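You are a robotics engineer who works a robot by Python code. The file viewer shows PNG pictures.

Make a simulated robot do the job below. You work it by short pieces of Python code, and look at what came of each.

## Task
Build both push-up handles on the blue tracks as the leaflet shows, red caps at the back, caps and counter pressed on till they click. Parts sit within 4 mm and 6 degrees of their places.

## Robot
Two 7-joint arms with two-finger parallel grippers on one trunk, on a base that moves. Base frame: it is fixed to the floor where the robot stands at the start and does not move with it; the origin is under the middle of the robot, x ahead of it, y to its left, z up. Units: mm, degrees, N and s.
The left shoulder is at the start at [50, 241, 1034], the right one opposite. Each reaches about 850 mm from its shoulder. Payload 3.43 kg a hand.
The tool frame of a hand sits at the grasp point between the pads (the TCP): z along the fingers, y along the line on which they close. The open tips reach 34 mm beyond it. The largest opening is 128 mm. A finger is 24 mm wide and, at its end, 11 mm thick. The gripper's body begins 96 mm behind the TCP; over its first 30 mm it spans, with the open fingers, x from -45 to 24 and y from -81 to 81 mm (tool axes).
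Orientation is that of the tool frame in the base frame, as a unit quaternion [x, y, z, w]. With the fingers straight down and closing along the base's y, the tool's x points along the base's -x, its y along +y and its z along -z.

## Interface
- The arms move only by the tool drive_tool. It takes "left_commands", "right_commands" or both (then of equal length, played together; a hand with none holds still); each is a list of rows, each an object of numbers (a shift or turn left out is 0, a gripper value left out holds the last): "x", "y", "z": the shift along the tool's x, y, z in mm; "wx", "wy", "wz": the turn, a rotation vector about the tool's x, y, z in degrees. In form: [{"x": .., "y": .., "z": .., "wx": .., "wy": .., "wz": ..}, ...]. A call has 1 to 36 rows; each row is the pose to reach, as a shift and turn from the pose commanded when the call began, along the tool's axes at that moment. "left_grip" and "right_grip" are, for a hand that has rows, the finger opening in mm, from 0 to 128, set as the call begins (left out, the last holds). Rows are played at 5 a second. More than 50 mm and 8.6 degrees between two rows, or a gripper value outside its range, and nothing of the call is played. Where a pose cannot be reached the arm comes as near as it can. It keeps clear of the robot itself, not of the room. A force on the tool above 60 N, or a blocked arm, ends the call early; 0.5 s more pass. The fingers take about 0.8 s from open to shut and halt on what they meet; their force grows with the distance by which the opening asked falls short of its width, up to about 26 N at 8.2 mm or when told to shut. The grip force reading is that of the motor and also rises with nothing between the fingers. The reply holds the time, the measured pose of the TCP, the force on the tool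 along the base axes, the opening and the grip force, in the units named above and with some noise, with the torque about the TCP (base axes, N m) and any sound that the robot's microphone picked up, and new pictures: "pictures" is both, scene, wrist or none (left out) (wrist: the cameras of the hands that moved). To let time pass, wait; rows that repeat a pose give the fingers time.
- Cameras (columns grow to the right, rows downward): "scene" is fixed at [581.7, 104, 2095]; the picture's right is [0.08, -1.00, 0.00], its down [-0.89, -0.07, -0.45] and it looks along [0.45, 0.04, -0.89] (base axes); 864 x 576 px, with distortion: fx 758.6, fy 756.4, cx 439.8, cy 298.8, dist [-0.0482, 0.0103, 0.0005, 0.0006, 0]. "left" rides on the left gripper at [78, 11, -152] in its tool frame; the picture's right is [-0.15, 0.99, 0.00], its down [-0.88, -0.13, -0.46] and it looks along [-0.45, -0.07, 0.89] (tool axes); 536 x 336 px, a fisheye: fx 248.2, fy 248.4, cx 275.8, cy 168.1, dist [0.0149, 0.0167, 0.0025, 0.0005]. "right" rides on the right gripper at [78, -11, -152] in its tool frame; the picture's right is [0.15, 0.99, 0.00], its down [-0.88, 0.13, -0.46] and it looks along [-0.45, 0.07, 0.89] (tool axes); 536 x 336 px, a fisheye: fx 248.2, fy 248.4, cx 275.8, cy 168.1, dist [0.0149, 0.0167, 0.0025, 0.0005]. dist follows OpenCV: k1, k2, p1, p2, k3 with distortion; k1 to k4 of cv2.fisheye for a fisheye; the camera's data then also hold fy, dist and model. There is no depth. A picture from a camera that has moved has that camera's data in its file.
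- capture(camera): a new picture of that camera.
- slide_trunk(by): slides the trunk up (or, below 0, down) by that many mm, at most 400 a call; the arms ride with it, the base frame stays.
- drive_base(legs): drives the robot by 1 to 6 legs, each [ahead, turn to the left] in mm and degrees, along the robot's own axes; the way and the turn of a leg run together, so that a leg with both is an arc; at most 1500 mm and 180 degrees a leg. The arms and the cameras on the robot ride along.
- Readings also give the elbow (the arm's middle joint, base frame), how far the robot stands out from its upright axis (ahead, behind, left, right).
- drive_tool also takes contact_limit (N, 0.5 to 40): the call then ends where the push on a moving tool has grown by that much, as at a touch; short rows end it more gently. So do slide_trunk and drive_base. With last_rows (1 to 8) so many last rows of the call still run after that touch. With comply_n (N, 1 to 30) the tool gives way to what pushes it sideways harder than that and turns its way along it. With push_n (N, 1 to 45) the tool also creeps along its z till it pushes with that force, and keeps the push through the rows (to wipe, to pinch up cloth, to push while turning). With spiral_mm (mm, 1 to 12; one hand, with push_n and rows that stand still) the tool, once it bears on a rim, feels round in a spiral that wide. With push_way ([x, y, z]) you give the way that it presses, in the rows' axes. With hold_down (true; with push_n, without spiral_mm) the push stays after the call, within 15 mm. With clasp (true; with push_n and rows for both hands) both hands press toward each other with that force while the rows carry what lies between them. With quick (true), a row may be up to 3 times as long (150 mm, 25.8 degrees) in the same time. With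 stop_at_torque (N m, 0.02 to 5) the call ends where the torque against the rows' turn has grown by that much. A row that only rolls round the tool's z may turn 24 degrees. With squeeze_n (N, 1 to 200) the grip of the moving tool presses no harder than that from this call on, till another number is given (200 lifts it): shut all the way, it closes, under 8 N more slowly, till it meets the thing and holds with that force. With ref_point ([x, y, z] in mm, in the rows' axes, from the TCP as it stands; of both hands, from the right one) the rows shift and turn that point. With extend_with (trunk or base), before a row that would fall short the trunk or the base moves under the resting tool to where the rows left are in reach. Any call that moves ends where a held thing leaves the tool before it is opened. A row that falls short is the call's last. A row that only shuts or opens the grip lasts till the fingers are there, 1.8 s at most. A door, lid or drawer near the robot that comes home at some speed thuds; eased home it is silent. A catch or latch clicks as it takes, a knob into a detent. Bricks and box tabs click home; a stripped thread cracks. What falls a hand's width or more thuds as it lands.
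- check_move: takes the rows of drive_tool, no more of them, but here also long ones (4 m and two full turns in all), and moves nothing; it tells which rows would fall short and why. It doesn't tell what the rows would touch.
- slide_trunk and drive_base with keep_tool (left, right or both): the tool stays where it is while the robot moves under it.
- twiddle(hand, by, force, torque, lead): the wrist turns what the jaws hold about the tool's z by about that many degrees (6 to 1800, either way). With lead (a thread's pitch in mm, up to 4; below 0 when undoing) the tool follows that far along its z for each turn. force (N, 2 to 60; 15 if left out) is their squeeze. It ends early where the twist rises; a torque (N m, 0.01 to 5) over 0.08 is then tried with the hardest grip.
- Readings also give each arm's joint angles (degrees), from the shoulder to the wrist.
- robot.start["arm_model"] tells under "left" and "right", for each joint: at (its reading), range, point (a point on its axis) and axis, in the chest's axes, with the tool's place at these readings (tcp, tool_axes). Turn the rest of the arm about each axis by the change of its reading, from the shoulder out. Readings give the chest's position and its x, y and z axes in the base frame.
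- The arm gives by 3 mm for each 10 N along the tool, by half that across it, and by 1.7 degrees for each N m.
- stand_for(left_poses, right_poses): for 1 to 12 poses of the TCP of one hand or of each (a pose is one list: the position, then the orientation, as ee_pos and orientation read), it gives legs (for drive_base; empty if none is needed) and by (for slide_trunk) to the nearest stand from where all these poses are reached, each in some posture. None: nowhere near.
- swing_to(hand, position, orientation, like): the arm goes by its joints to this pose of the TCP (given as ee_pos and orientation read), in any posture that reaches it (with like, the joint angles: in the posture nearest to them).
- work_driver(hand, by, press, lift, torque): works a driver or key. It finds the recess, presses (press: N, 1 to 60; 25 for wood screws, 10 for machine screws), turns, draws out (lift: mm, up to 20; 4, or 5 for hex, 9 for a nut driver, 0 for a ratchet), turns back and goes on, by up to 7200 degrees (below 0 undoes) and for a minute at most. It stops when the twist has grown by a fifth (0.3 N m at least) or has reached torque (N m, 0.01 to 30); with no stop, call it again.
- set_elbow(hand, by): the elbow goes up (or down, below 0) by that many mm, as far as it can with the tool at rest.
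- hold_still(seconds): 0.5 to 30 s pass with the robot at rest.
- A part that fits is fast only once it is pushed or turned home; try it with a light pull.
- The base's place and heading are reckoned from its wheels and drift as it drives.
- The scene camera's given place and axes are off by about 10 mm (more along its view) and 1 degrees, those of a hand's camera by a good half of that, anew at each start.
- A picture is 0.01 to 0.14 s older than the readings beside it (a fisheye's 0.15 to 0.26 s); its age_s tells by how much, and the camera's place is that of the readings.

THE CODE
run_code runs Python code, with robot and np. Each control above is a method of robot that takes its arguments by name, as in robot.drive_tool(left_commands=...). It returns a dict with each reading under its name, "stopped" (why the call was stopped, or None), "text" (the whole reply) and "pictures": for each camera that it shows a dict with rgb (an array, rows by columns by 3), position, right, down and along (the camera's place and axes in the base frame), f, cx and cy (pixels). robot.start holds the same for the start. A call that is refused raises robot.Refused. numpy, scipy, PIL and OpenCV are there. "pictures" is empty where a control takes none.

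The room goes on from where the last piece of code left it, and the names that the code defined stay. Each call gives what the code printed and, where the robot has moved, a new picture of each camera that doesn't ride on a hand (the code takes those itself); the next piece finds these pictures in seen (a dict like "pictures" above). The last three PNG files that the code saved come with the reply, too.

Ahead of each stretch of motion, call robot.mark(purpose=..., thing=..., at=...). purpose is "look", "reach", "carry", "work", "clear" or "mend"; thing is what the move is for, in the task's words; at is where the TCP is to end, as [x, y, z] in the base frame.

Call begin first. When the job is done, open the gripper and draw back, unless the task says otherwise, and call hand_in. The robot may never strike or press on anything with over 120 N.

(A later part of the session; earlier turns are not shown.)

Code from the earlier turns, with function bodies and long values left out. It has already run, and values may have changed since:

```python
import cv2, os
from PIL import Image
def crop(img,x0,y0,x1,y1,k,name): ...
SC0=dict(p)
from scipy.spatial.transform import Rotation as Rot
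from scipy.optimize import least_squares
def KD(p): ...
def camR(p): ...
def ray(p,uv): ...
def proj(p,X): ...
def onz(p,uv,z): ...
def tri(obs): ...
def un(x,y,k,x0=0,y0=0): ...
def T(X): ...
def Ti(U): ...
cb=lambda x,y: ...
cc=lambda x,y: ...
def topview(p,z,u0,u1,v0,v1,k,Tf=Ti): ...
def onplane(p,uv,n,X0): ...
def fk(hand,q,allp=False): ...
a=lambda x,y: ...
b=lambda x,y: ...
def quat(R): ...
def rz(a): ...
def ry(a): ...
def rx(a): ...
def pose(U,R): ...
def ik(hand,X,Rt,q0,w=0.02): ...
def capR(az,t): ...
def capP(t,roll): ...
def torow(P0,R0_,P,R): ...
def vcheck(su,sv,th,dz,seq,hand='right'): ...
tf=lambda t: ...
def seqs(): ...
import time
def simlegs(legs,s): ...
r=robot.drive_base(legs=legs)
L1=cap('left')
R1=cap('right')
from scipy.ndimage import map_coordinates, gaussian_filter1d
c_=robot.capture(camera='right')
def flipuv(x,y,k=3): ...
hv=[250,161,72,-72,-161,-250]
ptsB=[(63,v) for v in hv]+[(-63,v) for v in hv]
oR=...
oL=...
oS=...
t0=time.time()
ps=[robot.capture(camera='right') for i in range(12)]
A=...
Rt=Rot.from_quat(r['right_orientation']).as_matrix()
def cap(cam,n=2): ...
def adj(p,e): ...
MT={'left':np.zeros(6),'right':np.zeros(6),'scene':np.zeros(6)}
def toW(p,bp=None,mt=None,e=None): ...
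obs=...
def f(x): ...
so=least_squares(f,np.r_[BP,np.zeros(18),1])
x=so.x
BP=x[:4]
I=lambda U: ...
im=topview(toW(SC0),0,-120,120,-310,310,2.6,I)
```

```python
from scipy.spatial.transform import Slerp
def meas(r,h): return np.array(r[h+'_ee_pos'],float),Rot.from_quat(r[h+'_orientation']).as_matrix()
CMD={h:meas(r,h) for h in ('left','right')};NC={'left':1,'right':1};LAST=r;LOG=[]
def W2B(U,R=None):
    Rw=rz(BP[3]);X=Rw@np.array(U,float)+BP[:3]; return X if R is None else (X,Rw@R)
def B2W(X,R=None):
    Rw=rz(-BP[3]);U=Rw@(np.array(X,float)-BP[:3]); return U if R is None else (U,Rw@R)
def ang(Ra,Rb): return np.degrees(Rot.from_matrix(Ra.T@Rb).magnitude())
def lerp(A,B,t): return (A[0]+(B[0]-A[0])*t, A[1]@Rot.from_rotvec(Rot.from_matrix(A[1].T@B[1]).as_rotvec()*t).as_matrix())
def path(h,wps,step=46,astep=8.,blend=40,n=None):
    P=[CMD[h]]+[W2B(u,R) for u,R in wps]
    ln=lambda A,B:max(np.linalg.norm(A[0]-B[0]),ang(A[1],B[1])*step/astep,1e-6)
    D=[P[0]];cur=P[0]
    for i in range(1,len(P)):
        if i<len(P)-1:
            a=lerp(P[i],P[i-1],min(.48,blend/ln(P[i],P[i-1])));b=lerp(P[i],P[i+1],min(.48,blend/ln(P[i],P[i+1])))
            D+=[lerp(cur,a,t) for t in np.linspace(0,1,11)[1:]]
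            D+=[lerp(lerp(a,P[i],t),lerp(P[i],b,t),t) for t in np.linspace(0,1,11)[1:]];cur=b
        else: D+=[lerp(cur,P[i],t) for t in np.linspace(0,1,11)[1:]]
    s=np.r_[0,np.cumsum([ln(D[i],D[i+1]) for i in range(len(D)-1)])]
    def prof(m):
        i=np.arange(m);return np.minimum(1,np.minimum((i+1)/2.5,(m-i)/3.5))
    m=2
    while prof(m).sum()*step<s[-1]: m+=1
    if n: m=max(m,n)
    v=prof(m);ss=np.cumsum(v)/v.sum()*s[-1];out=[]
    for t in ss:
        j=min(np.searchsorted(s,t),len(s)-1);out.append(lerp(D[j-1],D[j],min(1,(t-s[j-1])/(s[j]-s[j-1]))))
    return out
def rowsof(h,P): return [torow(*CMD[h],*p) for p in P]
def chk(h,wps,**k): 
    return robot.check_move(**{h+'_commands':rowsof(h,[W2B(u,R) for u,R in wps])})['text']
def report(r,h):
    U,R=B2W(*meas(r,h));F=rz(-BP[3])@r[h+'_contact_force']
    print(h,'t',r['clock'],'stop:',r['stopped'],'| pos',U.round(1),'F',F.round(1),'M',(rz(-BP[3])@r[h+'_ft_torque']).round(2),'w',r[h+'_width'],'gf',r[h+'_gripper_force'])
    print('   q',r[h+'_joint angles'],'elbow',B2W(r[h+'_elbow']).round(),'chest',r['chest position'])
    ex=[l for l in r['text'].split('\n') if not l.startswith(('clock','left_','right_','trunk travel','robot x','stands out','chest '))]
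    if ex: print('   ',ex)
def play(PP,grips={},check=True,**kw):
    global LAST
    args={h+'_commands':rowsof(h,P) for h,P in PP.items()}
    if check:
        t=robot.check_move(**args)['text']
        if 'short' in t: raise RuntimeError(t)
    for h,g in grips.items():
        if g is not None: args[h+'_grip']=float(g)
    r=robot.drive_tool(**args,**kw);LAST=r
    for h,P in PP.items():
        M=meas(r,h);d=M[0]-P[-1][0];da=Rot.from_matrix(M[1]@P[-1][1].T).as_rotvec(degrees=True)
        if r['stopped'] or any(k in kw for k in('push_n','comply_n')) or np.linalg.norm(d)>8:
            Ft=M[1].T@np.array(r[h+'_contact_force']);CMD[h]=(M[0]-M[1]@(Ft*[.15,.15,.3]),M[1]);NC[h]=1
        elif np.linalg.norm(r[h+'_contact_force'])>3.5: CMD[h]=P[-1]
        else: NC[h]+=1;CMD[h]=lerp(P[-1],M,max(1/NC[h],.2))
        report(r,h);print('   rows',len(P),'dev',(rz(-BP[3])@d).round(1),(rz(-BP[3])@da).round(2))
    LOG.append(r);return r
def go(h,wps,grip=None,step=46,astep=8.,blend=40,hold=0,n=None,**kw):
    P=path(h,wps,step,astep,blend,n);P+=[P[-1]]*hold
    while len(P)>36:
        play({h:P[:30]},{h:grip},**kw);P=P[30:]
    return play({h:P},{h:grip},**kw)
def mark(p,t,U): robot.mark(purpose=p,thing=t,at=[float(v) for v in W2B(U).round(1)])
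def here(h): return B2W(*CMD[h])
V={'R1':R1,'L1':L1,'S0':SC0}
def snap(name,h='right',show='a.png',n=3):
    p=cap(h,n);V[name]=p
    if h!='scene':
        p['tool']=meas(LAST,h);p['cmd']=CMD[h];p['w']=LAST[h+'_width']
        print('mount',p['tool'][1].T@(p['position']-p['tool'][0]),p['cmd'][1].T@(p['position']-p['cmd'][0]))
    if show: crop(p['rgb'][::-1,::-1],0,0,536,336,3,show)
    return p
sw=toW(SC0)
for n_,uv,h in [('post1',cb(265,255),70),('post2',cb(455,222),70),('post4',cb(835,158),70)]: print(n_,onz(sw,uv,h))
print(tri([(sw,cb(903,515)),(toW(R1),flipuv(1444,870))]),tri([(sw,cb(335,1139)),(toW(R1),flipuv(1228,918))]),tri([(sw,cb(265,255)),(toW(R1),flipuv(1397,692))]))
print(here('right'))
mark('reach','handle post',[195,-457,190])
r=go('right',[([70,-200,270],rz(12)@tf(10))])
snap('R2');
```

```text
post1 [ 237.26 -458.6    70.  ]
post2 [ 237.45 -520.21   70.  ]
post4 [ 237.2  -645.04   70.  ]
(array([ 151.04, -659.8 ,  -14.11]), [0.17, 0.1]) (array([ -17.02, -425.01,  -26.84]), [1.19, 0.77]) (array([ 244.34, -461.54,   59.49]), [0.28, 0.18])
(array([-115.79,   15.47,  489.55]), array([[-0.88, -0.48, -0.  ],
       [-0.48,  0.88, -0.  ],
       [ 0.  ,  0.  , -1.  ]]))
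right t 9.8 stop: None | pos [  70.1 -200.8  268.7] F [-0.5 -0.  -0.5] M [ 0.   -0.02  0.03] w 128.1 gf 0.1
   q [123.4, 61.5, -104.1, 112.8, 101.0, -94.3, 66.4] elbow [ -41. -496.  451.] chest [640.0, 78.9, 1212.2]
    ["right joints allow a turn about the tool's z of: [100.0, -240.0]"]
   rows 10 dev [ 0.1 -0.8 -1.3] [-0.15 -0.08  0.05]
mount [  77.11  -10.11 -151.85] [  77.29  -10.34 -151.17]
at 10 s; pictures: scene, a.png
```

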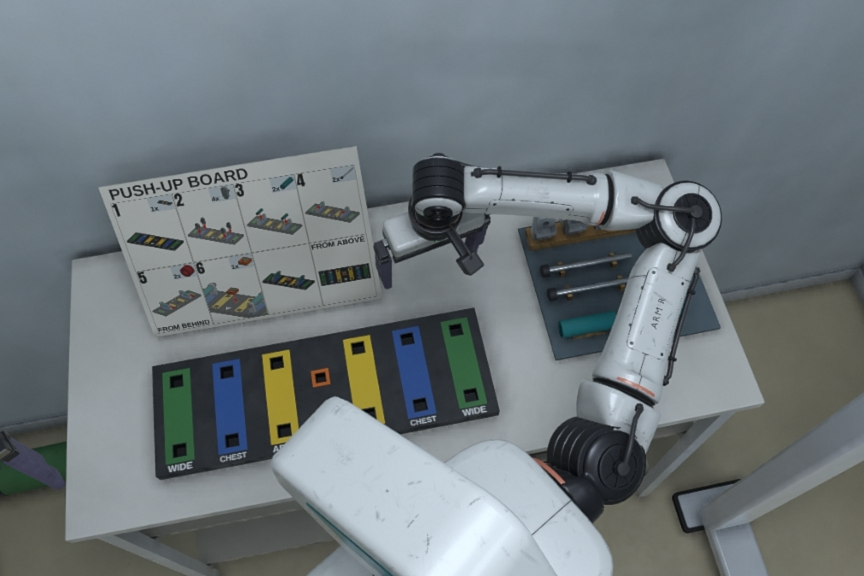

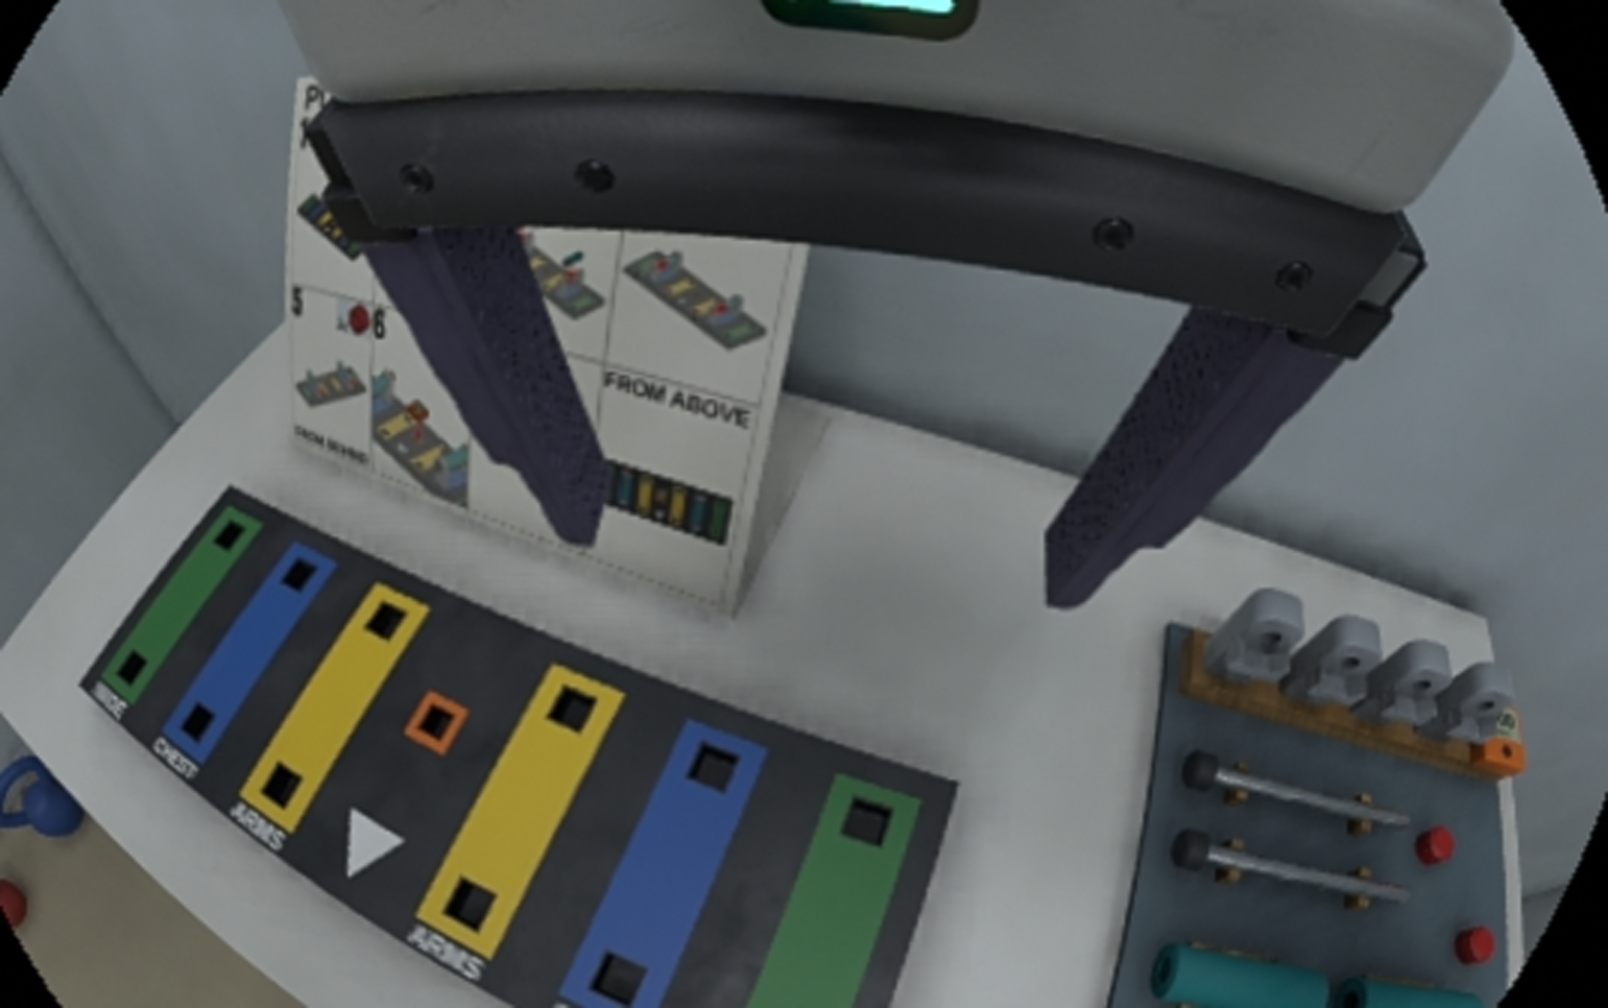

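```python
BD=np.array([73.7,164.,254.7,25.,86.,64.,11.75,20.5,16.,9.4])  # track v (3), half width, half length, hole u, hole half, socket u, socket outer, inner
def rects(d):
    o=[]
    for s in (1,-1):
        for j in range(3):
            o.append((0,s*d[j],d[4],d[3],1,j))
            o+= [(t*d[5],s*d[j],d[6],d[6],-1,j) for t in (1,-1)]
    return o+[(d[7],0,d[8],d[8],1,3),(d[7],0,d[9],d[9],-1,3)]
def bsamples(d):
    P=[];N=[];C=[]
    for (cu,cv_,hu,hv_,sg,c),r0 in zip(rects(d),rects(BD0)):
        for s in (1,-1):
            for t in np.linspace(-1,1,int(r0[3]/3)+2)[1:-1]*.9: P.append((cu+s*hu,cv_+t*hv_,0));N.append((s*sg,0,0));C.append(c)
            for t in np.linspace(-1,1,int(r0[2]/3)+2)[1:-1]*.9: P.append((cu+t*hu,cv_+s*hv_,0));N.append((0,s*sg,0));C.append(c)
    return np.array(P,float),np.array(N,float),np.array(C)
BD0=BD.copy()
_P0,BN,BC=bsamples(BD0);BJ=np.stack([bsamples(BD0+e)[0]-_P0 for e in np.eye(10)],-1)
bP=lambda d:_P0+BJ@(d-BD0)
HUE={0:(20,35),1:(100,120),2:(50,80),3:(5,19)}
def edges(pw,rng=3.):
    P=bP(BD);uv=proj(pw,P);tg=proj(pw,P+np.cross(BN,[0,0,1.]))-uv;tg/=np.linalg.norm(tg,axis=1)[:,None]
    n=np.c_[-tg[:,1],tg[:,0]];n*=np.sign(((proj(pw,P+BN)-uv)*n).sum(1))[:,None]
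    img=pw['rgb'];H,W_=img.shape[:2];g=img.astype(float)@[.3,.59,.11];hsv=cv2.cvtColor(img,cv2.COLOR_RGB2HSV);mx=img.max(2).astype(float)
    ts=np.arange(-rng-3,rng+3.01,.25);out=[]
    for i in range(len(P)):
        if not(8<uv[i,0]<W_-8 and 8<uv[i,1]<H-8) or (P[i]-pw['position'])@pw['along']<0: continue
        xy=uv[i]+ts[:,None]*n[i];pr=map_coordinates(g,[xy[:,1],xy[:,0]],order=1,mode='nearest')
        dg=-gaussian_filter1d(pr,3,order=1);k=12+np.argmax(dg[12:-12])
        if k in(12,len(ts)-13) or dg[k]<1.2: continue
        t=ts[k]+.25*.5*(dg[k-1]-dg[k+1])/(dg[k-1]-2*dg[k]+dg[k+1])
        e=uv[i]+t*n[i];a=np.clip((e-2*n[i]).round().astype(int),0,[W_-1,H-1]);b=np.clip((e+2.5*n[i]).round().astype(int),0,[W_-1,H-1])
        h_,s_,v_=hsv[a[1],a[0]]
        if not(HUE[BC[i]][0]<=h_<=HUE[BC[i]][1] and s_>80) or mx[b[1],b[0]]>.8*v_: continue
        out.append((i,*e,*n[i]))
    return np.array(out).reshape(-1,5)
def eres(pw,E,P): return ((proj(pw,P[E[:,0].astype(int)])-E[:,1:3])*E[:,3:5]).sum(1)
def register(name,rngs=(6,3,1.5)):
    p=V[name];e=np.array(p.get('e',np.zeros(6)));P=bP(BD)
    for rg in rngs:
        E=edges(toW(p,e=e),rg)
        so=least_squares(lambda x:np.r_[eres(toW(p,e=x[:6]),E,P)+x[6],x[:6]/[10,10,10,1,1,1]*.3],np.r_[e,0],loss='cauchy',f_scale=rg/4);e=so.x[:6]
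    rs=so.fun[:len(E)];p['E']=E[np.abs(rs)<.7];p['efree']=e
    print(name,'edges',len(p['E']),'of',len(E),'rms',rs[np.abs(rs)<.7].std().round(2),'e',e,'bias',so.x[6].round(2))
PTS={}   # name -> list of (view, uv)
def BA(verbose=True,extra=None):
    global BP,BD,XP
    names=[k for k in V if ('E' in V[k] and not V[k].get('skip')) or any(k==v for o in PTS.values() for v,_ in o)];pn=list(PTS)
    X0=[tri([(toW(V[v]),uv) for v,uv in PTS[k]])[0] for k in pn]
    x0=np.r_[BP,BD,MT['right'],MT['left'],MT['scene'],np.concatenate([np.r_[V[k].get('e',np.zeros(6)),0] for k in names]),np.ravel(X0)]
    o=32+7*len(names)
    def f(x):
        mt=dict(right=x[14:20],left=x[20:26],scene=x[26:32]);P=bP(x[4:14])
        out=[mt['right']/[4,4,5,.5,.5,.5],mt['left']/[4,4,5,.5,.5,.5],mt['scene']/[25,25,20,1,1.5,1.5]];pw={}
        for j,k in enumerate(names):
            p=V[k];e=x[32+7*j:39+7*j];pw[k]=toW(p,x[:4],mt[p['cam']],e[:6]);out.append(e/[.7,.7,.7,.12,.12,.12,.5])
            if 'E' in p and not p.get('skip'): out.append((eres(pw[k],p['E'],P)+e[6])/.5)
        for j,k in enumerate(pn):
            for v,uv in PTS[k]: out.append((proj(pw[v],x[o+3*j:o+3*j+3])-uv)/.6)
        if extra: out.append(extra(x))
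        return np.concatenate(out)
    so=least_squares(f,x0,x_scale='jac');x=so.x;sd=np.sqrt(np.diag(np.linalg.inv(so.jac.T@so.jac)))
    BP=x[:4];BD=x[4:14];MT.update(right=x[14:20],left=x[20:26],scene=x[26:32])
    for j,k in enumerate(names): V[k]['e']=x[32+7*j:38+7*j]
    XP={k:x[o+3*j:o+3*j+3] for j,k in enumerate(pn)}
    print('BP',BP,sd[:4],'\nBD',BD,sd[5].round(2),'\nright',MT['right'],sd[14:20],'\nleft',MT['left'],'\nscene',MT['scene'])
    if verbose:
        for k in names: print(k,V[k]['e'])
        for k in pn: print(k,XP[k],[float(np.linalg.norm(proj(toW(V[v]),XP[k])-uv).round(1)) for v,uv in PTS[k]])
for k in ('S0','R1','L1','R2'): register(k)
BA()
for k in ('S0','R1','L1','R2'): register(k,(3,1.5))
BA()
X=tri([(toW(SC0),cb(265,255)),(toW(R1),flipuv(1397,692)),(toW(V['R2']),flipuv(1280,599))]);print(X)
r=go('right',[(X[0]+[-40,0,110],tf(20))],grip=70)
snap('R3');
```

```text
S0 edges 570 of 579 rms 0.2 e [ 8.01  9.86  0.59  0.41 -0.32  0.08] bias -0.02
R1 edges 562 of 568 rms 0.14 e [ 3.98 -8.41 -2.47 -0.75 -0.33 -0.07] bias 0.06
L1 edges 516 of 523 rms 0.18 e [ 3.53 -6.71  2.97 -0.54 -0.39 -0.15] bias 0.03
R2 edges 530 of 531 rms 0.2 e [-2.9  -8.55 -1.46 -0.45  0.07 -0.15] bias 0.02
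BP [1028.14  355.83  860.17   17.81] [2.85 2.84 3.97 0.23] 
BD [ 73.   162.23 251.44  24.26  84.04  63.3   11.58  20.31  15.36   9.15] 0.55 
right [  3.63  -1.98 -11.87  -0.1    0.45   0.  ] [2.71 2.59 3.3  0.12 0.16 0.21] 
left [-4.01  2.22  9.67 -0.31 -0.11 -0.39] 
scene [ 18.83 -17.9   -2.26   0.01  -1.42  -1.55]
R1 [ 0.07  0.29 -0.26 -0.05 -0.11  0.05]
L1 [-0.12  0.07  0.19 -0.02 -0.01 -0.02]
S0 [ 0.01 -0.01 -0.    0.   -0.01 -0.01]
R2 [ 0.04 -0.35  0.03  0.05  0.13 -0.05]
S0 edges 579 of 579 rms 0.14 e [ 0.45  0.22  0.08  0.01 -0.03 -0.01] bias 0.17
R1 edges 567 of 569 rms 0.11 e [ 1.77 -0.45 -0.28 -0.11 -0.24  0.02] bias 0.18
L1 edges 520 of 526 rms 0.15 e [ 0.06 -0.12  0.48 -0.03 -0.03 -0.03] bias 0.13
R2 edges 529 of 529 rms 0.12 e [-0.18 -0.31  0.27  0.06  0.16 -0.04] bias 0.2
BP [1028.29  355.97  860.43   17.79] [2.85 2.84 3.97 0.23] 
BD [ 72.96 162.16 251.33  24.22  83.84  63.29  11.6   20.22  15.33   9.17] 0.55 
right [  3.75  -1.88 -11.79  -0.11   0.44   0.02] [2.71 2.59 3.3  0.12 0.16 0.21] 
left [-4.04  2.22  9.8  -0.33 -0.12 -0.38] 
scene [ 18.53 -17.44  -1.99   0.03  -1.42  -1.54]
R1 [ 0.08  0.28 -0.26 -0.06 -0.11  0.05]
L1 [-0.12  0.07  0.19 -0.02 -0.01 -0.02]
S0 [ 0.01 -0.01 -0.    0.   -0.01 -0.01]
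R2 [ 0.03 -0.34  0.03  0.05  0.14 -0.04]
(array([ 234.85, -451.93,   69.32]), [0.73, 0.72, 1.54])
right t 11.9 stop: None | pos [ 194.8 -452.1  177.6] F [0.1 0.4 0.1] M [-0.01  0.03  0.02] w 70.0 gf 0.1
   q [118.0, 92.6, -108.2, 98.1, 79.0, -83.1, 33.7] elbow [-140. -602.  350.] chest [639.8, 79.0, 1212.6]
    ["right joints allow a turn about the tool's z of: [130.0, -200.0]"]
   rows 9 dev [-0.  -0.2 -1.7] [-0.05 -0.06  0.32]
mount [  77.43  -11.52 -152.19] [  77.93  -12.04 -151.04]
at 12 s; pictures: scene, a.png
```

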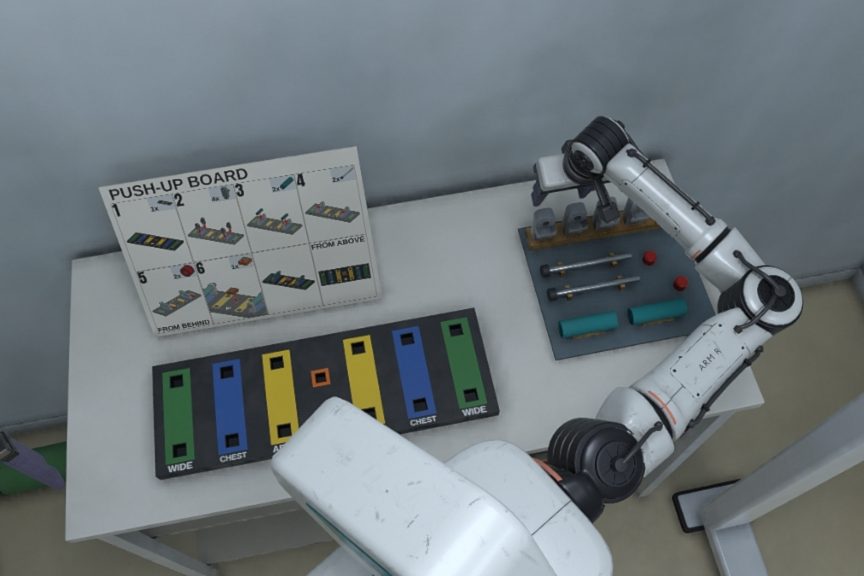

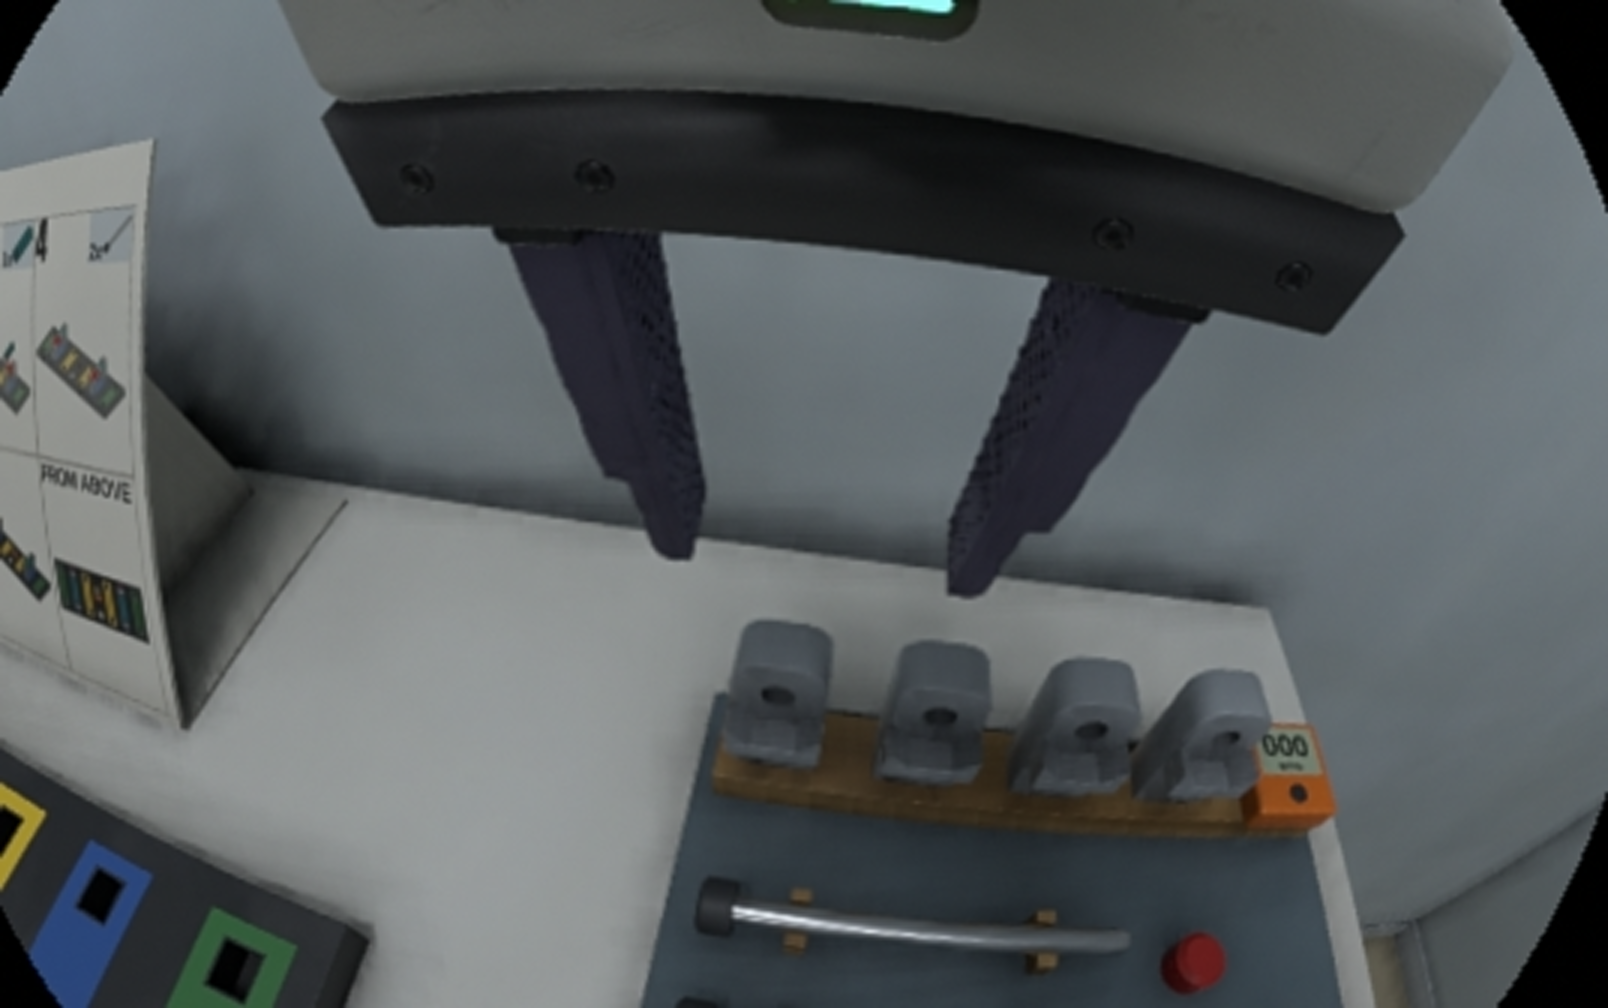

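```python
def zoom(name,x0,y0,x1,y1,k,fn=None,gain=1.,gam=1.,lines=None,pts=None,pw=None):
    # box in 3x flipped picture px (hand cams) or raw px (scene); ticks give flipped raw px
    p=V[name];fl=p['cam']!='scene'
    img=p['rgb'][::-1,::-1] if fl else p['rgb']
    if fl: x0,y0,x1,y1=[int(v/3) for v in (x0,y0,x1,y1)]
    c=cv2.resize(img[y0:y1,x0:x1],None,fx=k,fy=k,interpolation=cv2.INTER_CUBIC)
    c=np.clip(255*(c/255.*gain)**gam,0,255).astype(np.uint8).copy()
    for x in range(-(-x0//10)*10,x1,10): X=int((x-x0+.5)*k);cv2.line(c,(X,0),(X,10),(255,255,0));cv2.putText(c,str(x),(X-12,22),0,.4,(255,255,0))
    for y in range(-(-y0//10)*10,y1,10): Y=int((y-y0+.5)*k);cv2.line(c,(0,Y),(10,Y),(255,255,0));cv2.putText(c,str(y),(12,Y+4),0,.4,(255,255,0))
    pw=pw or toW(p)
    def m(X):
        uv=proj(pw,np.array(X,float).reshape(-1,3));uv=np.array([535,335])-uv if fl else uv
        return (((uv-[x0,y0]+.5)*k-.5)*16).round().astype(np.int32)
    for L in lines or []: cv2.polylines(c,[m(L)],False,(255,60,60),1,cv2.LINE_AA,4)
    for X in pts if pts is not None else []: cv2.circle(c,tuple(map(int,m(X)[0])),40,(0,255,0),1,cv2.LINE_AA,4)
    ZO[name]=(x0,y0,k,fl)
    if fn: Image.fromarray(c).save(fn)
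    return c
ZO={}
def zp(name,x,y):
    x0,y0,k,fl=ZO[name];uv=un(x,y,k,x0,y0);return np.array([535,335])-uv if fl else uv
V['R3']['rgb']=cap('right',10)['rgb']
zoom('R3',620,450,1130,830,9,'a.png',gain=1.5)
zoom('R2',540,420,1560,800,5,'b.png',gain=1.5)
zoom('L1',420,440,1140,700,7,'c.png',gain=1.5)
```

```text
at 12 s; pictures: a.png, b.png, c.png
```

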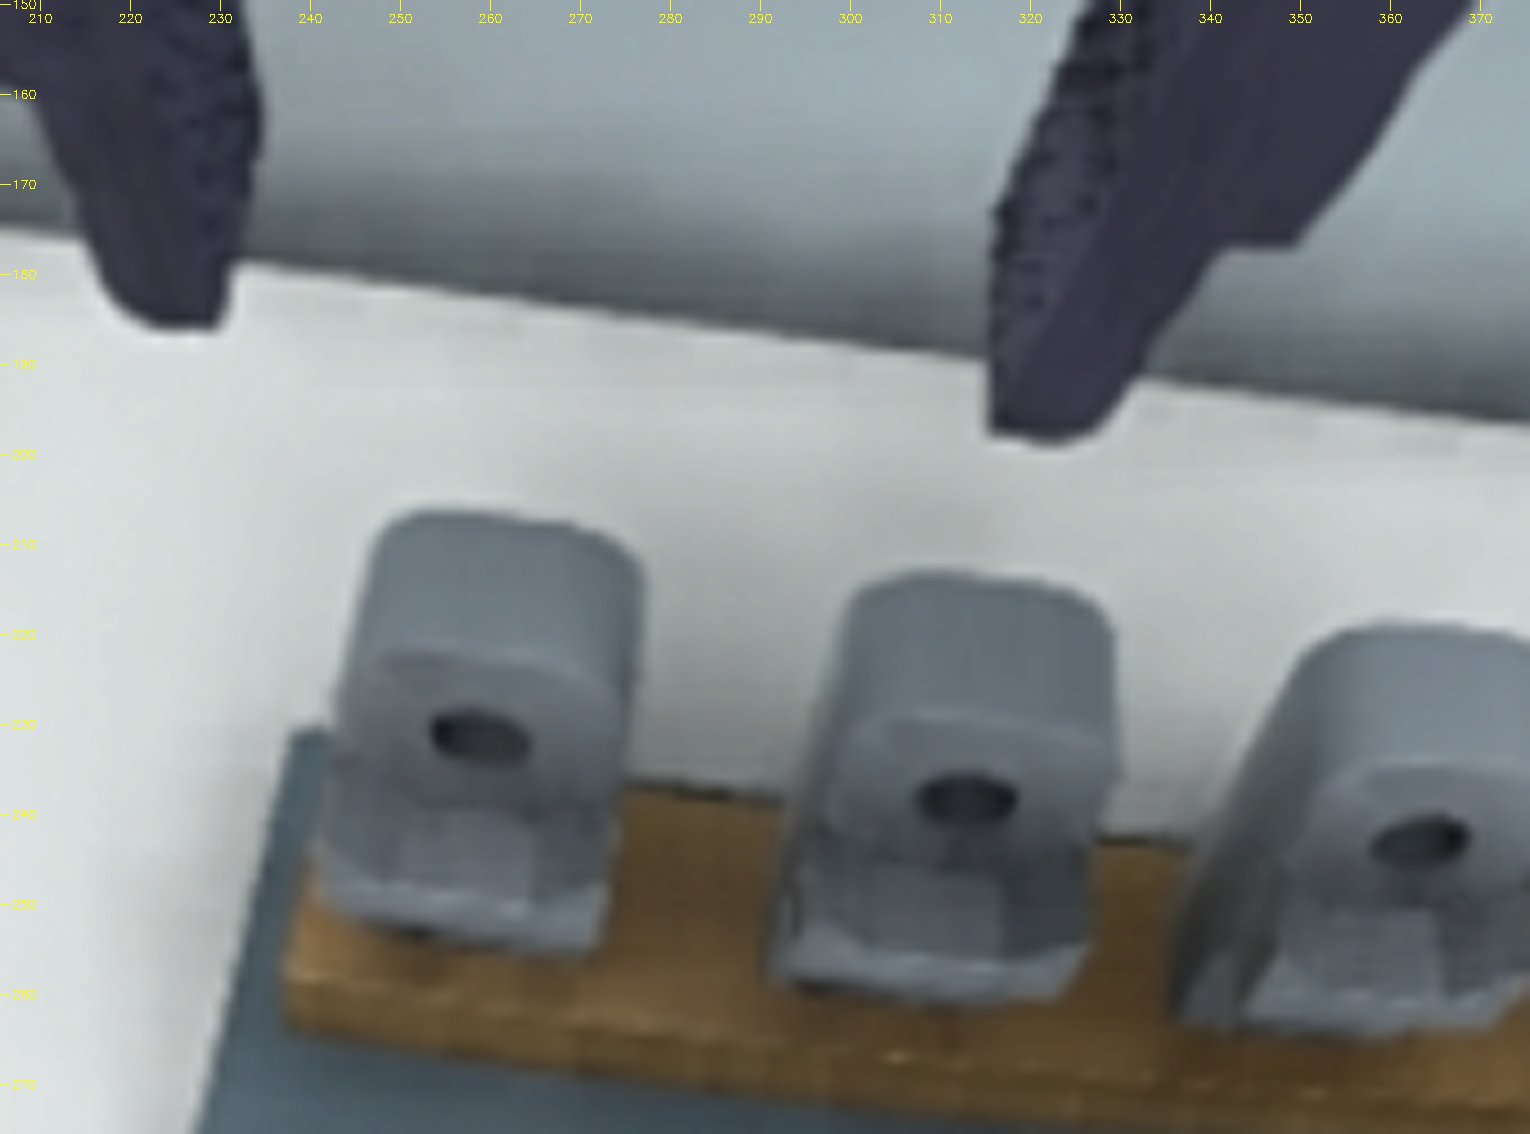

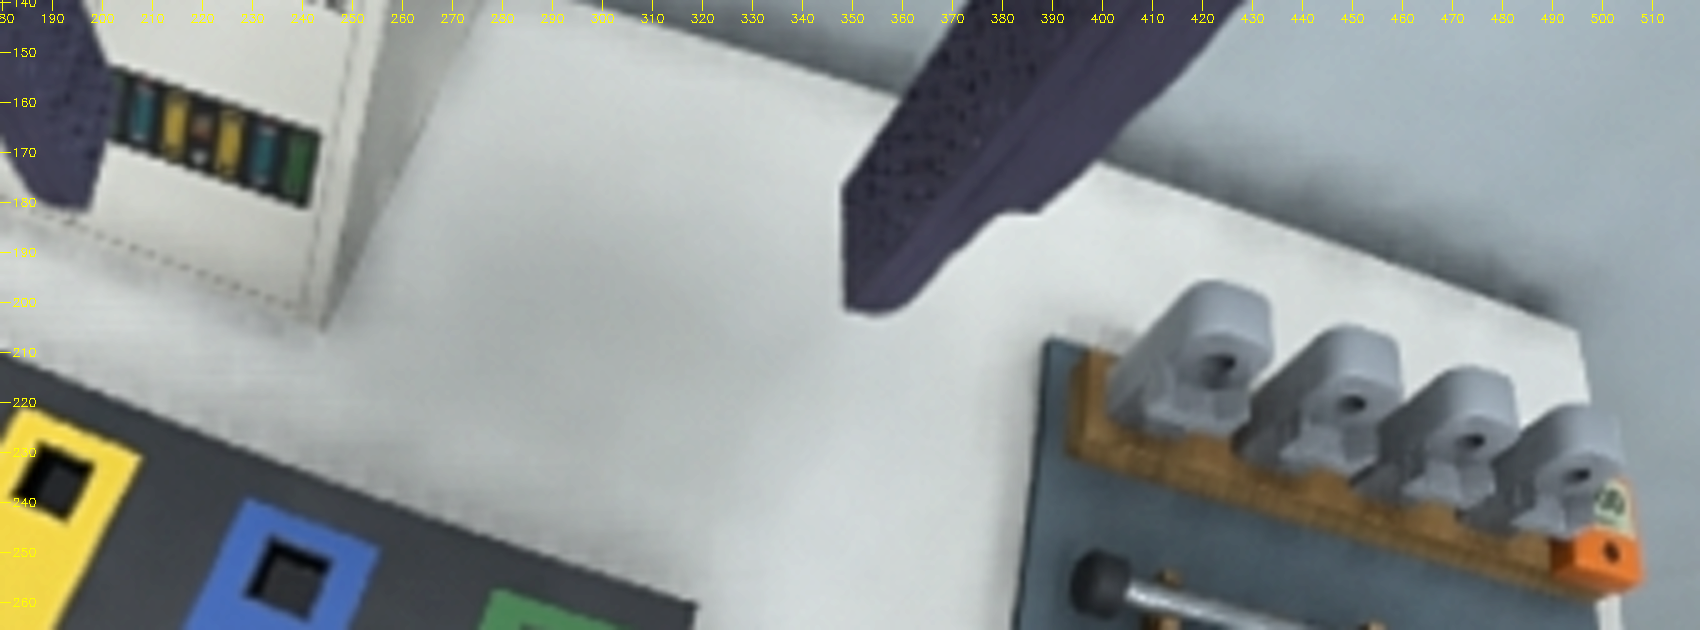

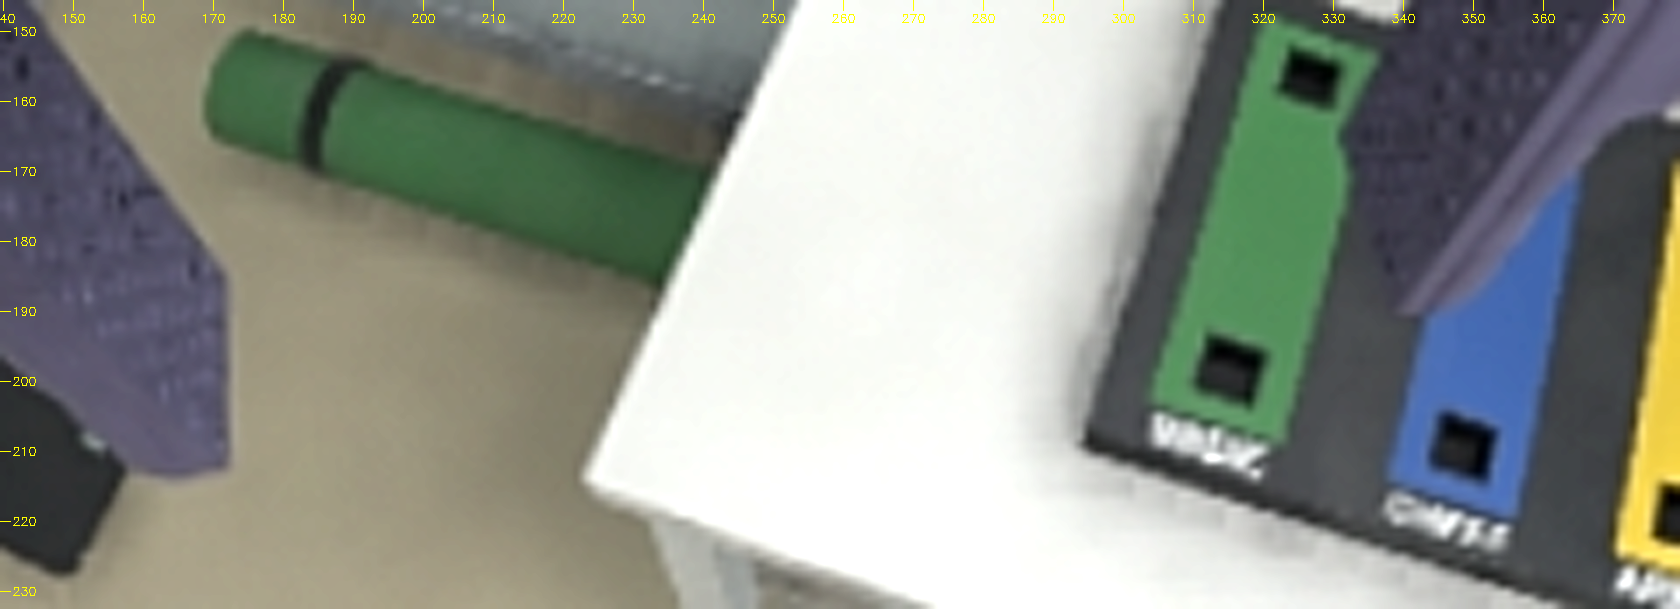

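```python
z3=lambda x,y:zp('R3',x,y);z2=lambda x,y:zp('R2',x,y);zl=lambda x,y:zp('L1',x,y)
NOM={}
for h,sg in (('right',-1),('left',1)):
    al=np.array([-.4525,-sg*.0668,.889]);al/=np.linalg.norm(al);rt=np.array([-sg*.146,.9893,0]);rt-=al*(rt@al);rt/=np.linalg.norm(rt)
    NOM[h]={k:R1[k] for k in('f','fy','cx','cy','dist','model')};NOM[h].update(position=np.array([77.8,sg*11.4,-152.]),right=rt,down=np.cross(al,rt),along=al)
print([(V[k]['tool'][1].T@camR(V[k])).T*1000 for k in('R2','R3')],camR(NOM['right']).T*1000)
FO=[('right',1,35,z3(221,331)),('right',-1,35,z3(265,115)),('right',1,-35,z3(987,434)),('right',-1,-35,z3(992,205)),
    ('right',1,64,z2(88,210)),('right',1,-64,z2(845,311)),('right',-1,-64,z2(841,187)),
    ('left',1,64,zl(231,469)),('left',-1,64,zl(227,270)),('left',1,-64,zl(1396,313)),('left',-1,-64,zl(1338,140))]
tcam=lambda h:adj(NOM[h],MT[h])
for h,s_,y,uv in FO: print(h,s_,y,onplane(tcam(h),uv,np.array([0,1.,0]),np.array([0,y,0])),onz(tcam(h),uv,34))
register('R3')
PTS['h1']=[('R3',z3(480,738)),('R2',z2(1216,364)),('S0',cb(277,320))]
PTS['h2']=[('R3',z3(967,799)),('R2',z2(1351,404)),('S0',cb(466,288))]
PTS['h3']=[('R3',z3(1420,841)),('R2',z2(1472,440)),('S0',cb(656,254))]
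PTS['h4']=[('R3',flipuv(1226,738)),('R2',z2(1576,474)),('S0',cb(845,220))]
PTS['trayBL']=[('R3',z3(292,728)),('R2',z2(1046,337)),('S0',cb(108,353)),('R1',flipuv(1327,679))]
PTS['rackFL']=[('R3',z3(283,1025)),('R2',z2(1066,452)),('S0',cb(183,486))]
PTS['trayFL']=[('S0',cb(335,1139)),('R1',flipuv(1228,918))]
PTS['tabBR']=[('S0',un(1329,318,2)),('R2',z2(1578,328)),('R3',flipuv(1269,608))]
BA()
```

```text
[array([[ 146.17,  989.26,   -2.26],
       [-879.08,  128.85, -458.94],
       [-453.72,   69.07,  888.46]]), array([[ 144.37,  989.52,   -0.28],
       [-879.61,  128.2 , -458.09],
       [-453.26,   66.39,  888.9 ]])] [[ 146.01  989.28   -0.02]
 [-879.68  129.82 -457.51]
 [-452.6    66.82  889.2 ]]
right 1 35 [-3.14 35.   61.44] [ 7.75 29.62 34.  ]
right -1 35 [-29.13  35.    59.67] [-15.85  29.93  34.  ]
right 1 -35 [ 27.16 -35.   -14.89] [  7.78 -43.76  34.  ]
right -1 -35 [  7.22 -35.   -11.43] [-16.41 -42.95  34.  ]
right 1 64 [ 2.84 64.   46.76] [ 7.89 59.55 34.  ]
right 1 -64 [ 19.39 -64.     4.8 ] [  7.82 -73.7   34.  ]
right -1 -64 [ -1.82 -64.     6.7 ] [-15.96 -72.97  34.  ]
left 1 64 [10.55 64.   32.76] [10.12 64.4  34.  ]
left -1 64 [-12.89  64.    31.35] [-14.18  64.87  34.  ]
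left 1 -64 [ 13.   -64.    24.75] [  9.77 -67.85  34.  ]
left -1 -64 [ -9.56 -64.    26.9 ] [-12.94 -66.92  34.  ]
R3 edges 67 of 67 rms 0.15 e [-2.96  0.1   5.38 -0.36 -0.05  0.09] bias 0.29
BP [1025.85  356.18  864.25   17.52] [2.64 2.59 3.55 0.18] 
BD [ 72.32 160.72 249.11  24.    83.1   62.73  11.49  20.06  15.19   9.1 ] 0.36 
right [  6.74  -2.81 -10.74  -0.14   0.26   0.26] [2.58 2.37 2.92 0.12 0.14 0.15] 
left [-5.04  2.89 11.5  -0.35 -0.23 -0.16] 
scene [ 13.64 -13.06   4.32   0.1   -1.28  -1.31]
R1 [-0.06  0.24  0.47 -0.09 -0.11  0.01]
L1 [-0.15  0.09  0.23 -0.02 -0.01 -0.01]
S0 [ 0.01 -0.01  0.01  0.   -0.01 -0.01]
R2 [ 0.59 -0.26 -1.8   0.15  0.22 -0.04]
R3 [-0.32 -0.06  1.12 -0.06 -0.09  0.04]
h1 [ 213.9  -448.07   58.74] [0.2, 0.4, 0.3]
h2 [ 213.82 -508.7    59.3 ] [0.1, 0.0, 0.3]
h3 [ 212.76 -568.11   61.48] [0.1, 0.2, 0.1]
h4 [ 214.92 -630.74   58.45] [0.2, 0.2, 0.1]
trayBL [ 259.33 -413.37  -19.49] [0.5, 0.3, 0.1, 0.9]
rackFL [ 203.88 -423.18  -13.42] [0.1, 0.4, 0.6]
trayFL [ -17.88 -415.24  -26.23] [0.6, 0.9]
tabBR [ 367.5  -751.2   -23.02] [0.4, 0.6, 0.4]
at 12 s; pictures: none, as the robot has not moved
```

```python
FT=np.array([11.7,34.,0.,0.])  # tip half width, tip z, inner face offset, x offset
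def BA(verbose=True):
    global BP,BD,XP,FT
    names=[k for k in V if not V[k].get('skip') and ('E' in V[k] or any(k==v for o in PTS.values() for v,_ in o))];pn=list(PTS)
    X0=[tri([(toW(V[v]),uv) for v,uv in PTS[k]])[0] for k in pn]
    x0=np.r_[BP,BD,MT['right'],MT['left'],MT['scene'],np.concatenate([np.r_[V[k].get('e',np.zeros(6)),0] for k in names]),np.ravel(X0),FT]
    o=32+7*len(names)
    def f(x):
        mt=dict(right=x[14:20],left=x[20:26],scene=x[26:32]);P=bP(x[4:14]);ft=x[-4:]
        out=[mt['right']/[6,6,10,.6,.6,.6],mt['left']/[6,6,10,.6,.6,.6],mt['scene']/[25,25,20,1,1.5,1.5],(ft-[12,34,0,0])/[1,1.5,1,1]];pw={}
        for j,k in enumerate(names):
            p=V[k];e=x[32+7*j:39+7*j];pw[k]=toW(p,x[:4],mt[p['cam']],e[:6]);out.append(e/[.7,.7,.7,.12,.12,.12,.5])
            if 'E' in p: out.append((eres(pw[k],p['E'],P)+e[6])/.5)
        for j,k in enumerate(pn):
            for v,uv in PTS[k]: out.append((proj(pw[v],x[o+3*j:o+3*j+3])-uv)/.6)
        tc={h:adj(NOM[h],mt[h]) for h in NOM}
        for h,s_,y,uv in FO: out.append((proj(tc[h],[s_*ft[0]+ft[3],y+np.sign(y)*ft[2],ft[1]])-uv)/.5)
        return np.concatenate(out)
    so=least_squares(f,x0,x_scale='jac');x=so.x;sd=np.sqrt(np.diag(np.linalg.inv(so.jac.T@so.jac)))
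    BP=x[:4];BD=x[4:14];MT.update(right=x[14:20],left=x[20:26],scene=x[26:32]);FT=x[-4:]
    for j,k in enumerate(names): V[k]['e']=x[32+7*j:38+7*j]
    XP={k:x[o+3*j:o+3*j+3] for j,k in enumerate(pn)}
    print('BP',BP,sd[:4],'\nBD',BD,sd[9].round(2),'\nright',MT['right'],sd[14:20],'\nleft',MT['left'],'\nscene',MT['scene'],'FT',FT)
    if verbose:
        for k in names: print(k,V[k]['e'])
        for k in pn: print(k,XP[k],[float(np.linalg.norm(proj(toW(V[v]),XP[k])-uv).round(1)) for v,uv in PTS[k]])
BA()
w3=toW(V['R3']);w2=toW(V['R2']);sw=toW(SC0)
uf=np.mean([XP['h%d'%i][0] for i in (1,2,3,4)]);EU=np.array([1.,0,0]);EV=np.array([0,1.,0])
onu=lambda p,uv,u:onplane(p,uv,EU,EU*u);onv=lambda p,uv,v:onplane(p,uv,EV,EV*v)
for n_,a_ in dict(hole=(480,738),hl=(430,732),hr=(531,745),topf=(480,655),h2=(967,799),topf2=(975,713),h3=(1420,841)).items(): print(n_,onu(w3,z3(*a_),uf))
zt=onu(w3,z3(480,655),uf)[2]
print('topback',onz(w3,z3(505,514),zt),onz(w3,z3(985,575),zt))
for n_,a_ in dict(cfl=(410,808),cfr=(538,822)).items(): print(n_,onu(w3,z3(*a_),uf))
zc=onu(w3,z3(410,808),uf)[2]
print('cradle front',onz(w3,z3(397,893),zc),onz(w3,z3(528,906),zc))
print('sides',[onu(w3,z3(*a_),uf) for a_ in [(337,700),(630,730),(1122,775)]])
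print('rack',tri([(w3,z3(282,972)),(w2,z2(1078,437)),(sw,cb(187,458))]))
```

```text
BP [1023.02  359.19  861.01   17.77] [1.29 0.93 2.26 0.1 ] 
BD [ 72.29 160.65 249.    23.99  83.07  62.7   11.48  20.05  15.19   9.09] 0.12 
right [10.88 -4.61 -7.69 -0.15  0.4   0.08] [0.42 1.12 2.04 0.12 0.1  0.09] 
left [-2.82  0.56 13.05 -0.31 -0.1  -0.4 ] 
scene [ 12.25 -10.19   7.07   0.1   -1.39  -1.52] FT [11.59 33.6   0.58 -0.27]
R1 [-0.39  0.32  0.71 -0.12 -0.19 -0.03]
L1 [ 0.21 -0.12  0.35  0.01  0.03  0.03]
S0 [ 0.01 -0.01  0.01  0.   -0.01 -0.01]
R2 [ 0.3  -0.15 -1.94  0.14  0.21 -0.05]
R3 [-0.19 -0.04  0.85 -0.04 -0.05  0.06]
h1 [ 213.75 -447.86   58.79] [0.2, 0.4, 0.3]
h2 [ 213.64 -508.41   59.41] [0.1, 0.1, 0.2]
h3 [ 212.56 -567.75   61.61] [0.1, 0.2, 0.1]
h4 [ 214.77 -630.36   58.51] [0.1, 0.1, 0.1]
trayBL [ 259.13 -413.18  -19.33] [0.5, 0.3, 0.1, 0.9]
rackFL [ 203.76 -422.98  -13.35] [0.1, 0.4, 0.6]
trayFL [ -17.93 -415.01  -26.07] [0.6, 0.9]
tabBR [ 367.27 -750.78  -22.96] [0.4, 0.6, 0.3]
hole [ 213.68 -447.73   59.25]
hl [ 213.68 -441.5    58.93]
hr [ 213.68 -454.07   59.33]
topf [ 213.68 -446.95   77.25]
h2 [ 213.68 -508.5    59.58]
topf2 [ 213.68 -505.36   78.47]
h3 [ 213.68 -568.56   59.71]
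topback [ 235.08 -446.91   77.25] [ 235.3  -506.82   77.25]
cfl [ 213.68 -439.36   39.72]
cfr [ 213.68 -456.12   40.98]
cradle front [ 200.85 -439.81   39.72] [ 201.81 -456.48   39.72]
sides [array([ 213.68, -429.86,   62.96]), array([ 213.68, -465.74,   65.78]), array([ 213.68, -525.92,   68.67])]
rack (array([ 206.33, -423.07,   -2.03]), [0.73, 0.4, 0.64])
at 12 s; pictures: none, as the robot has not moved
```

```python
def tip(U,R,d=34): return (np.array(U,float)-d*R[:,2],R)
Rg=rz(90)@tf(15)
mark('reach','handle post',tip([224.5,-446,53],Rg)[0])
r=go('right',[tip([224.5,-456,108],Rg)],grip=46)
snap('R4');
```

```text
right t 15.6 stop: None | pos [ 222.7 -464.7  139.8] F [-1.   0.2  0. ] M [-0.01 -0.01  0.02] w 45.9 gf 0.1
   q [111.6, 77.1, -115.8, 59.8, 111.4, -85.6, -80.4] elbow [ -76. -562.  374.] chest [639.5, 80.1, 1212.8]
    ["right joints allow a turn about the tool's z of: [250.0, -90.0]"]
   rows 14 dev [-1.8  0.1 -1.1] [ 0.12 -0.01 -0.37]
mount [  77.46  -12.76 -151.24] [  77.89  -10.84 -150.35]
at 16 s; pictures: scene, a.png
```

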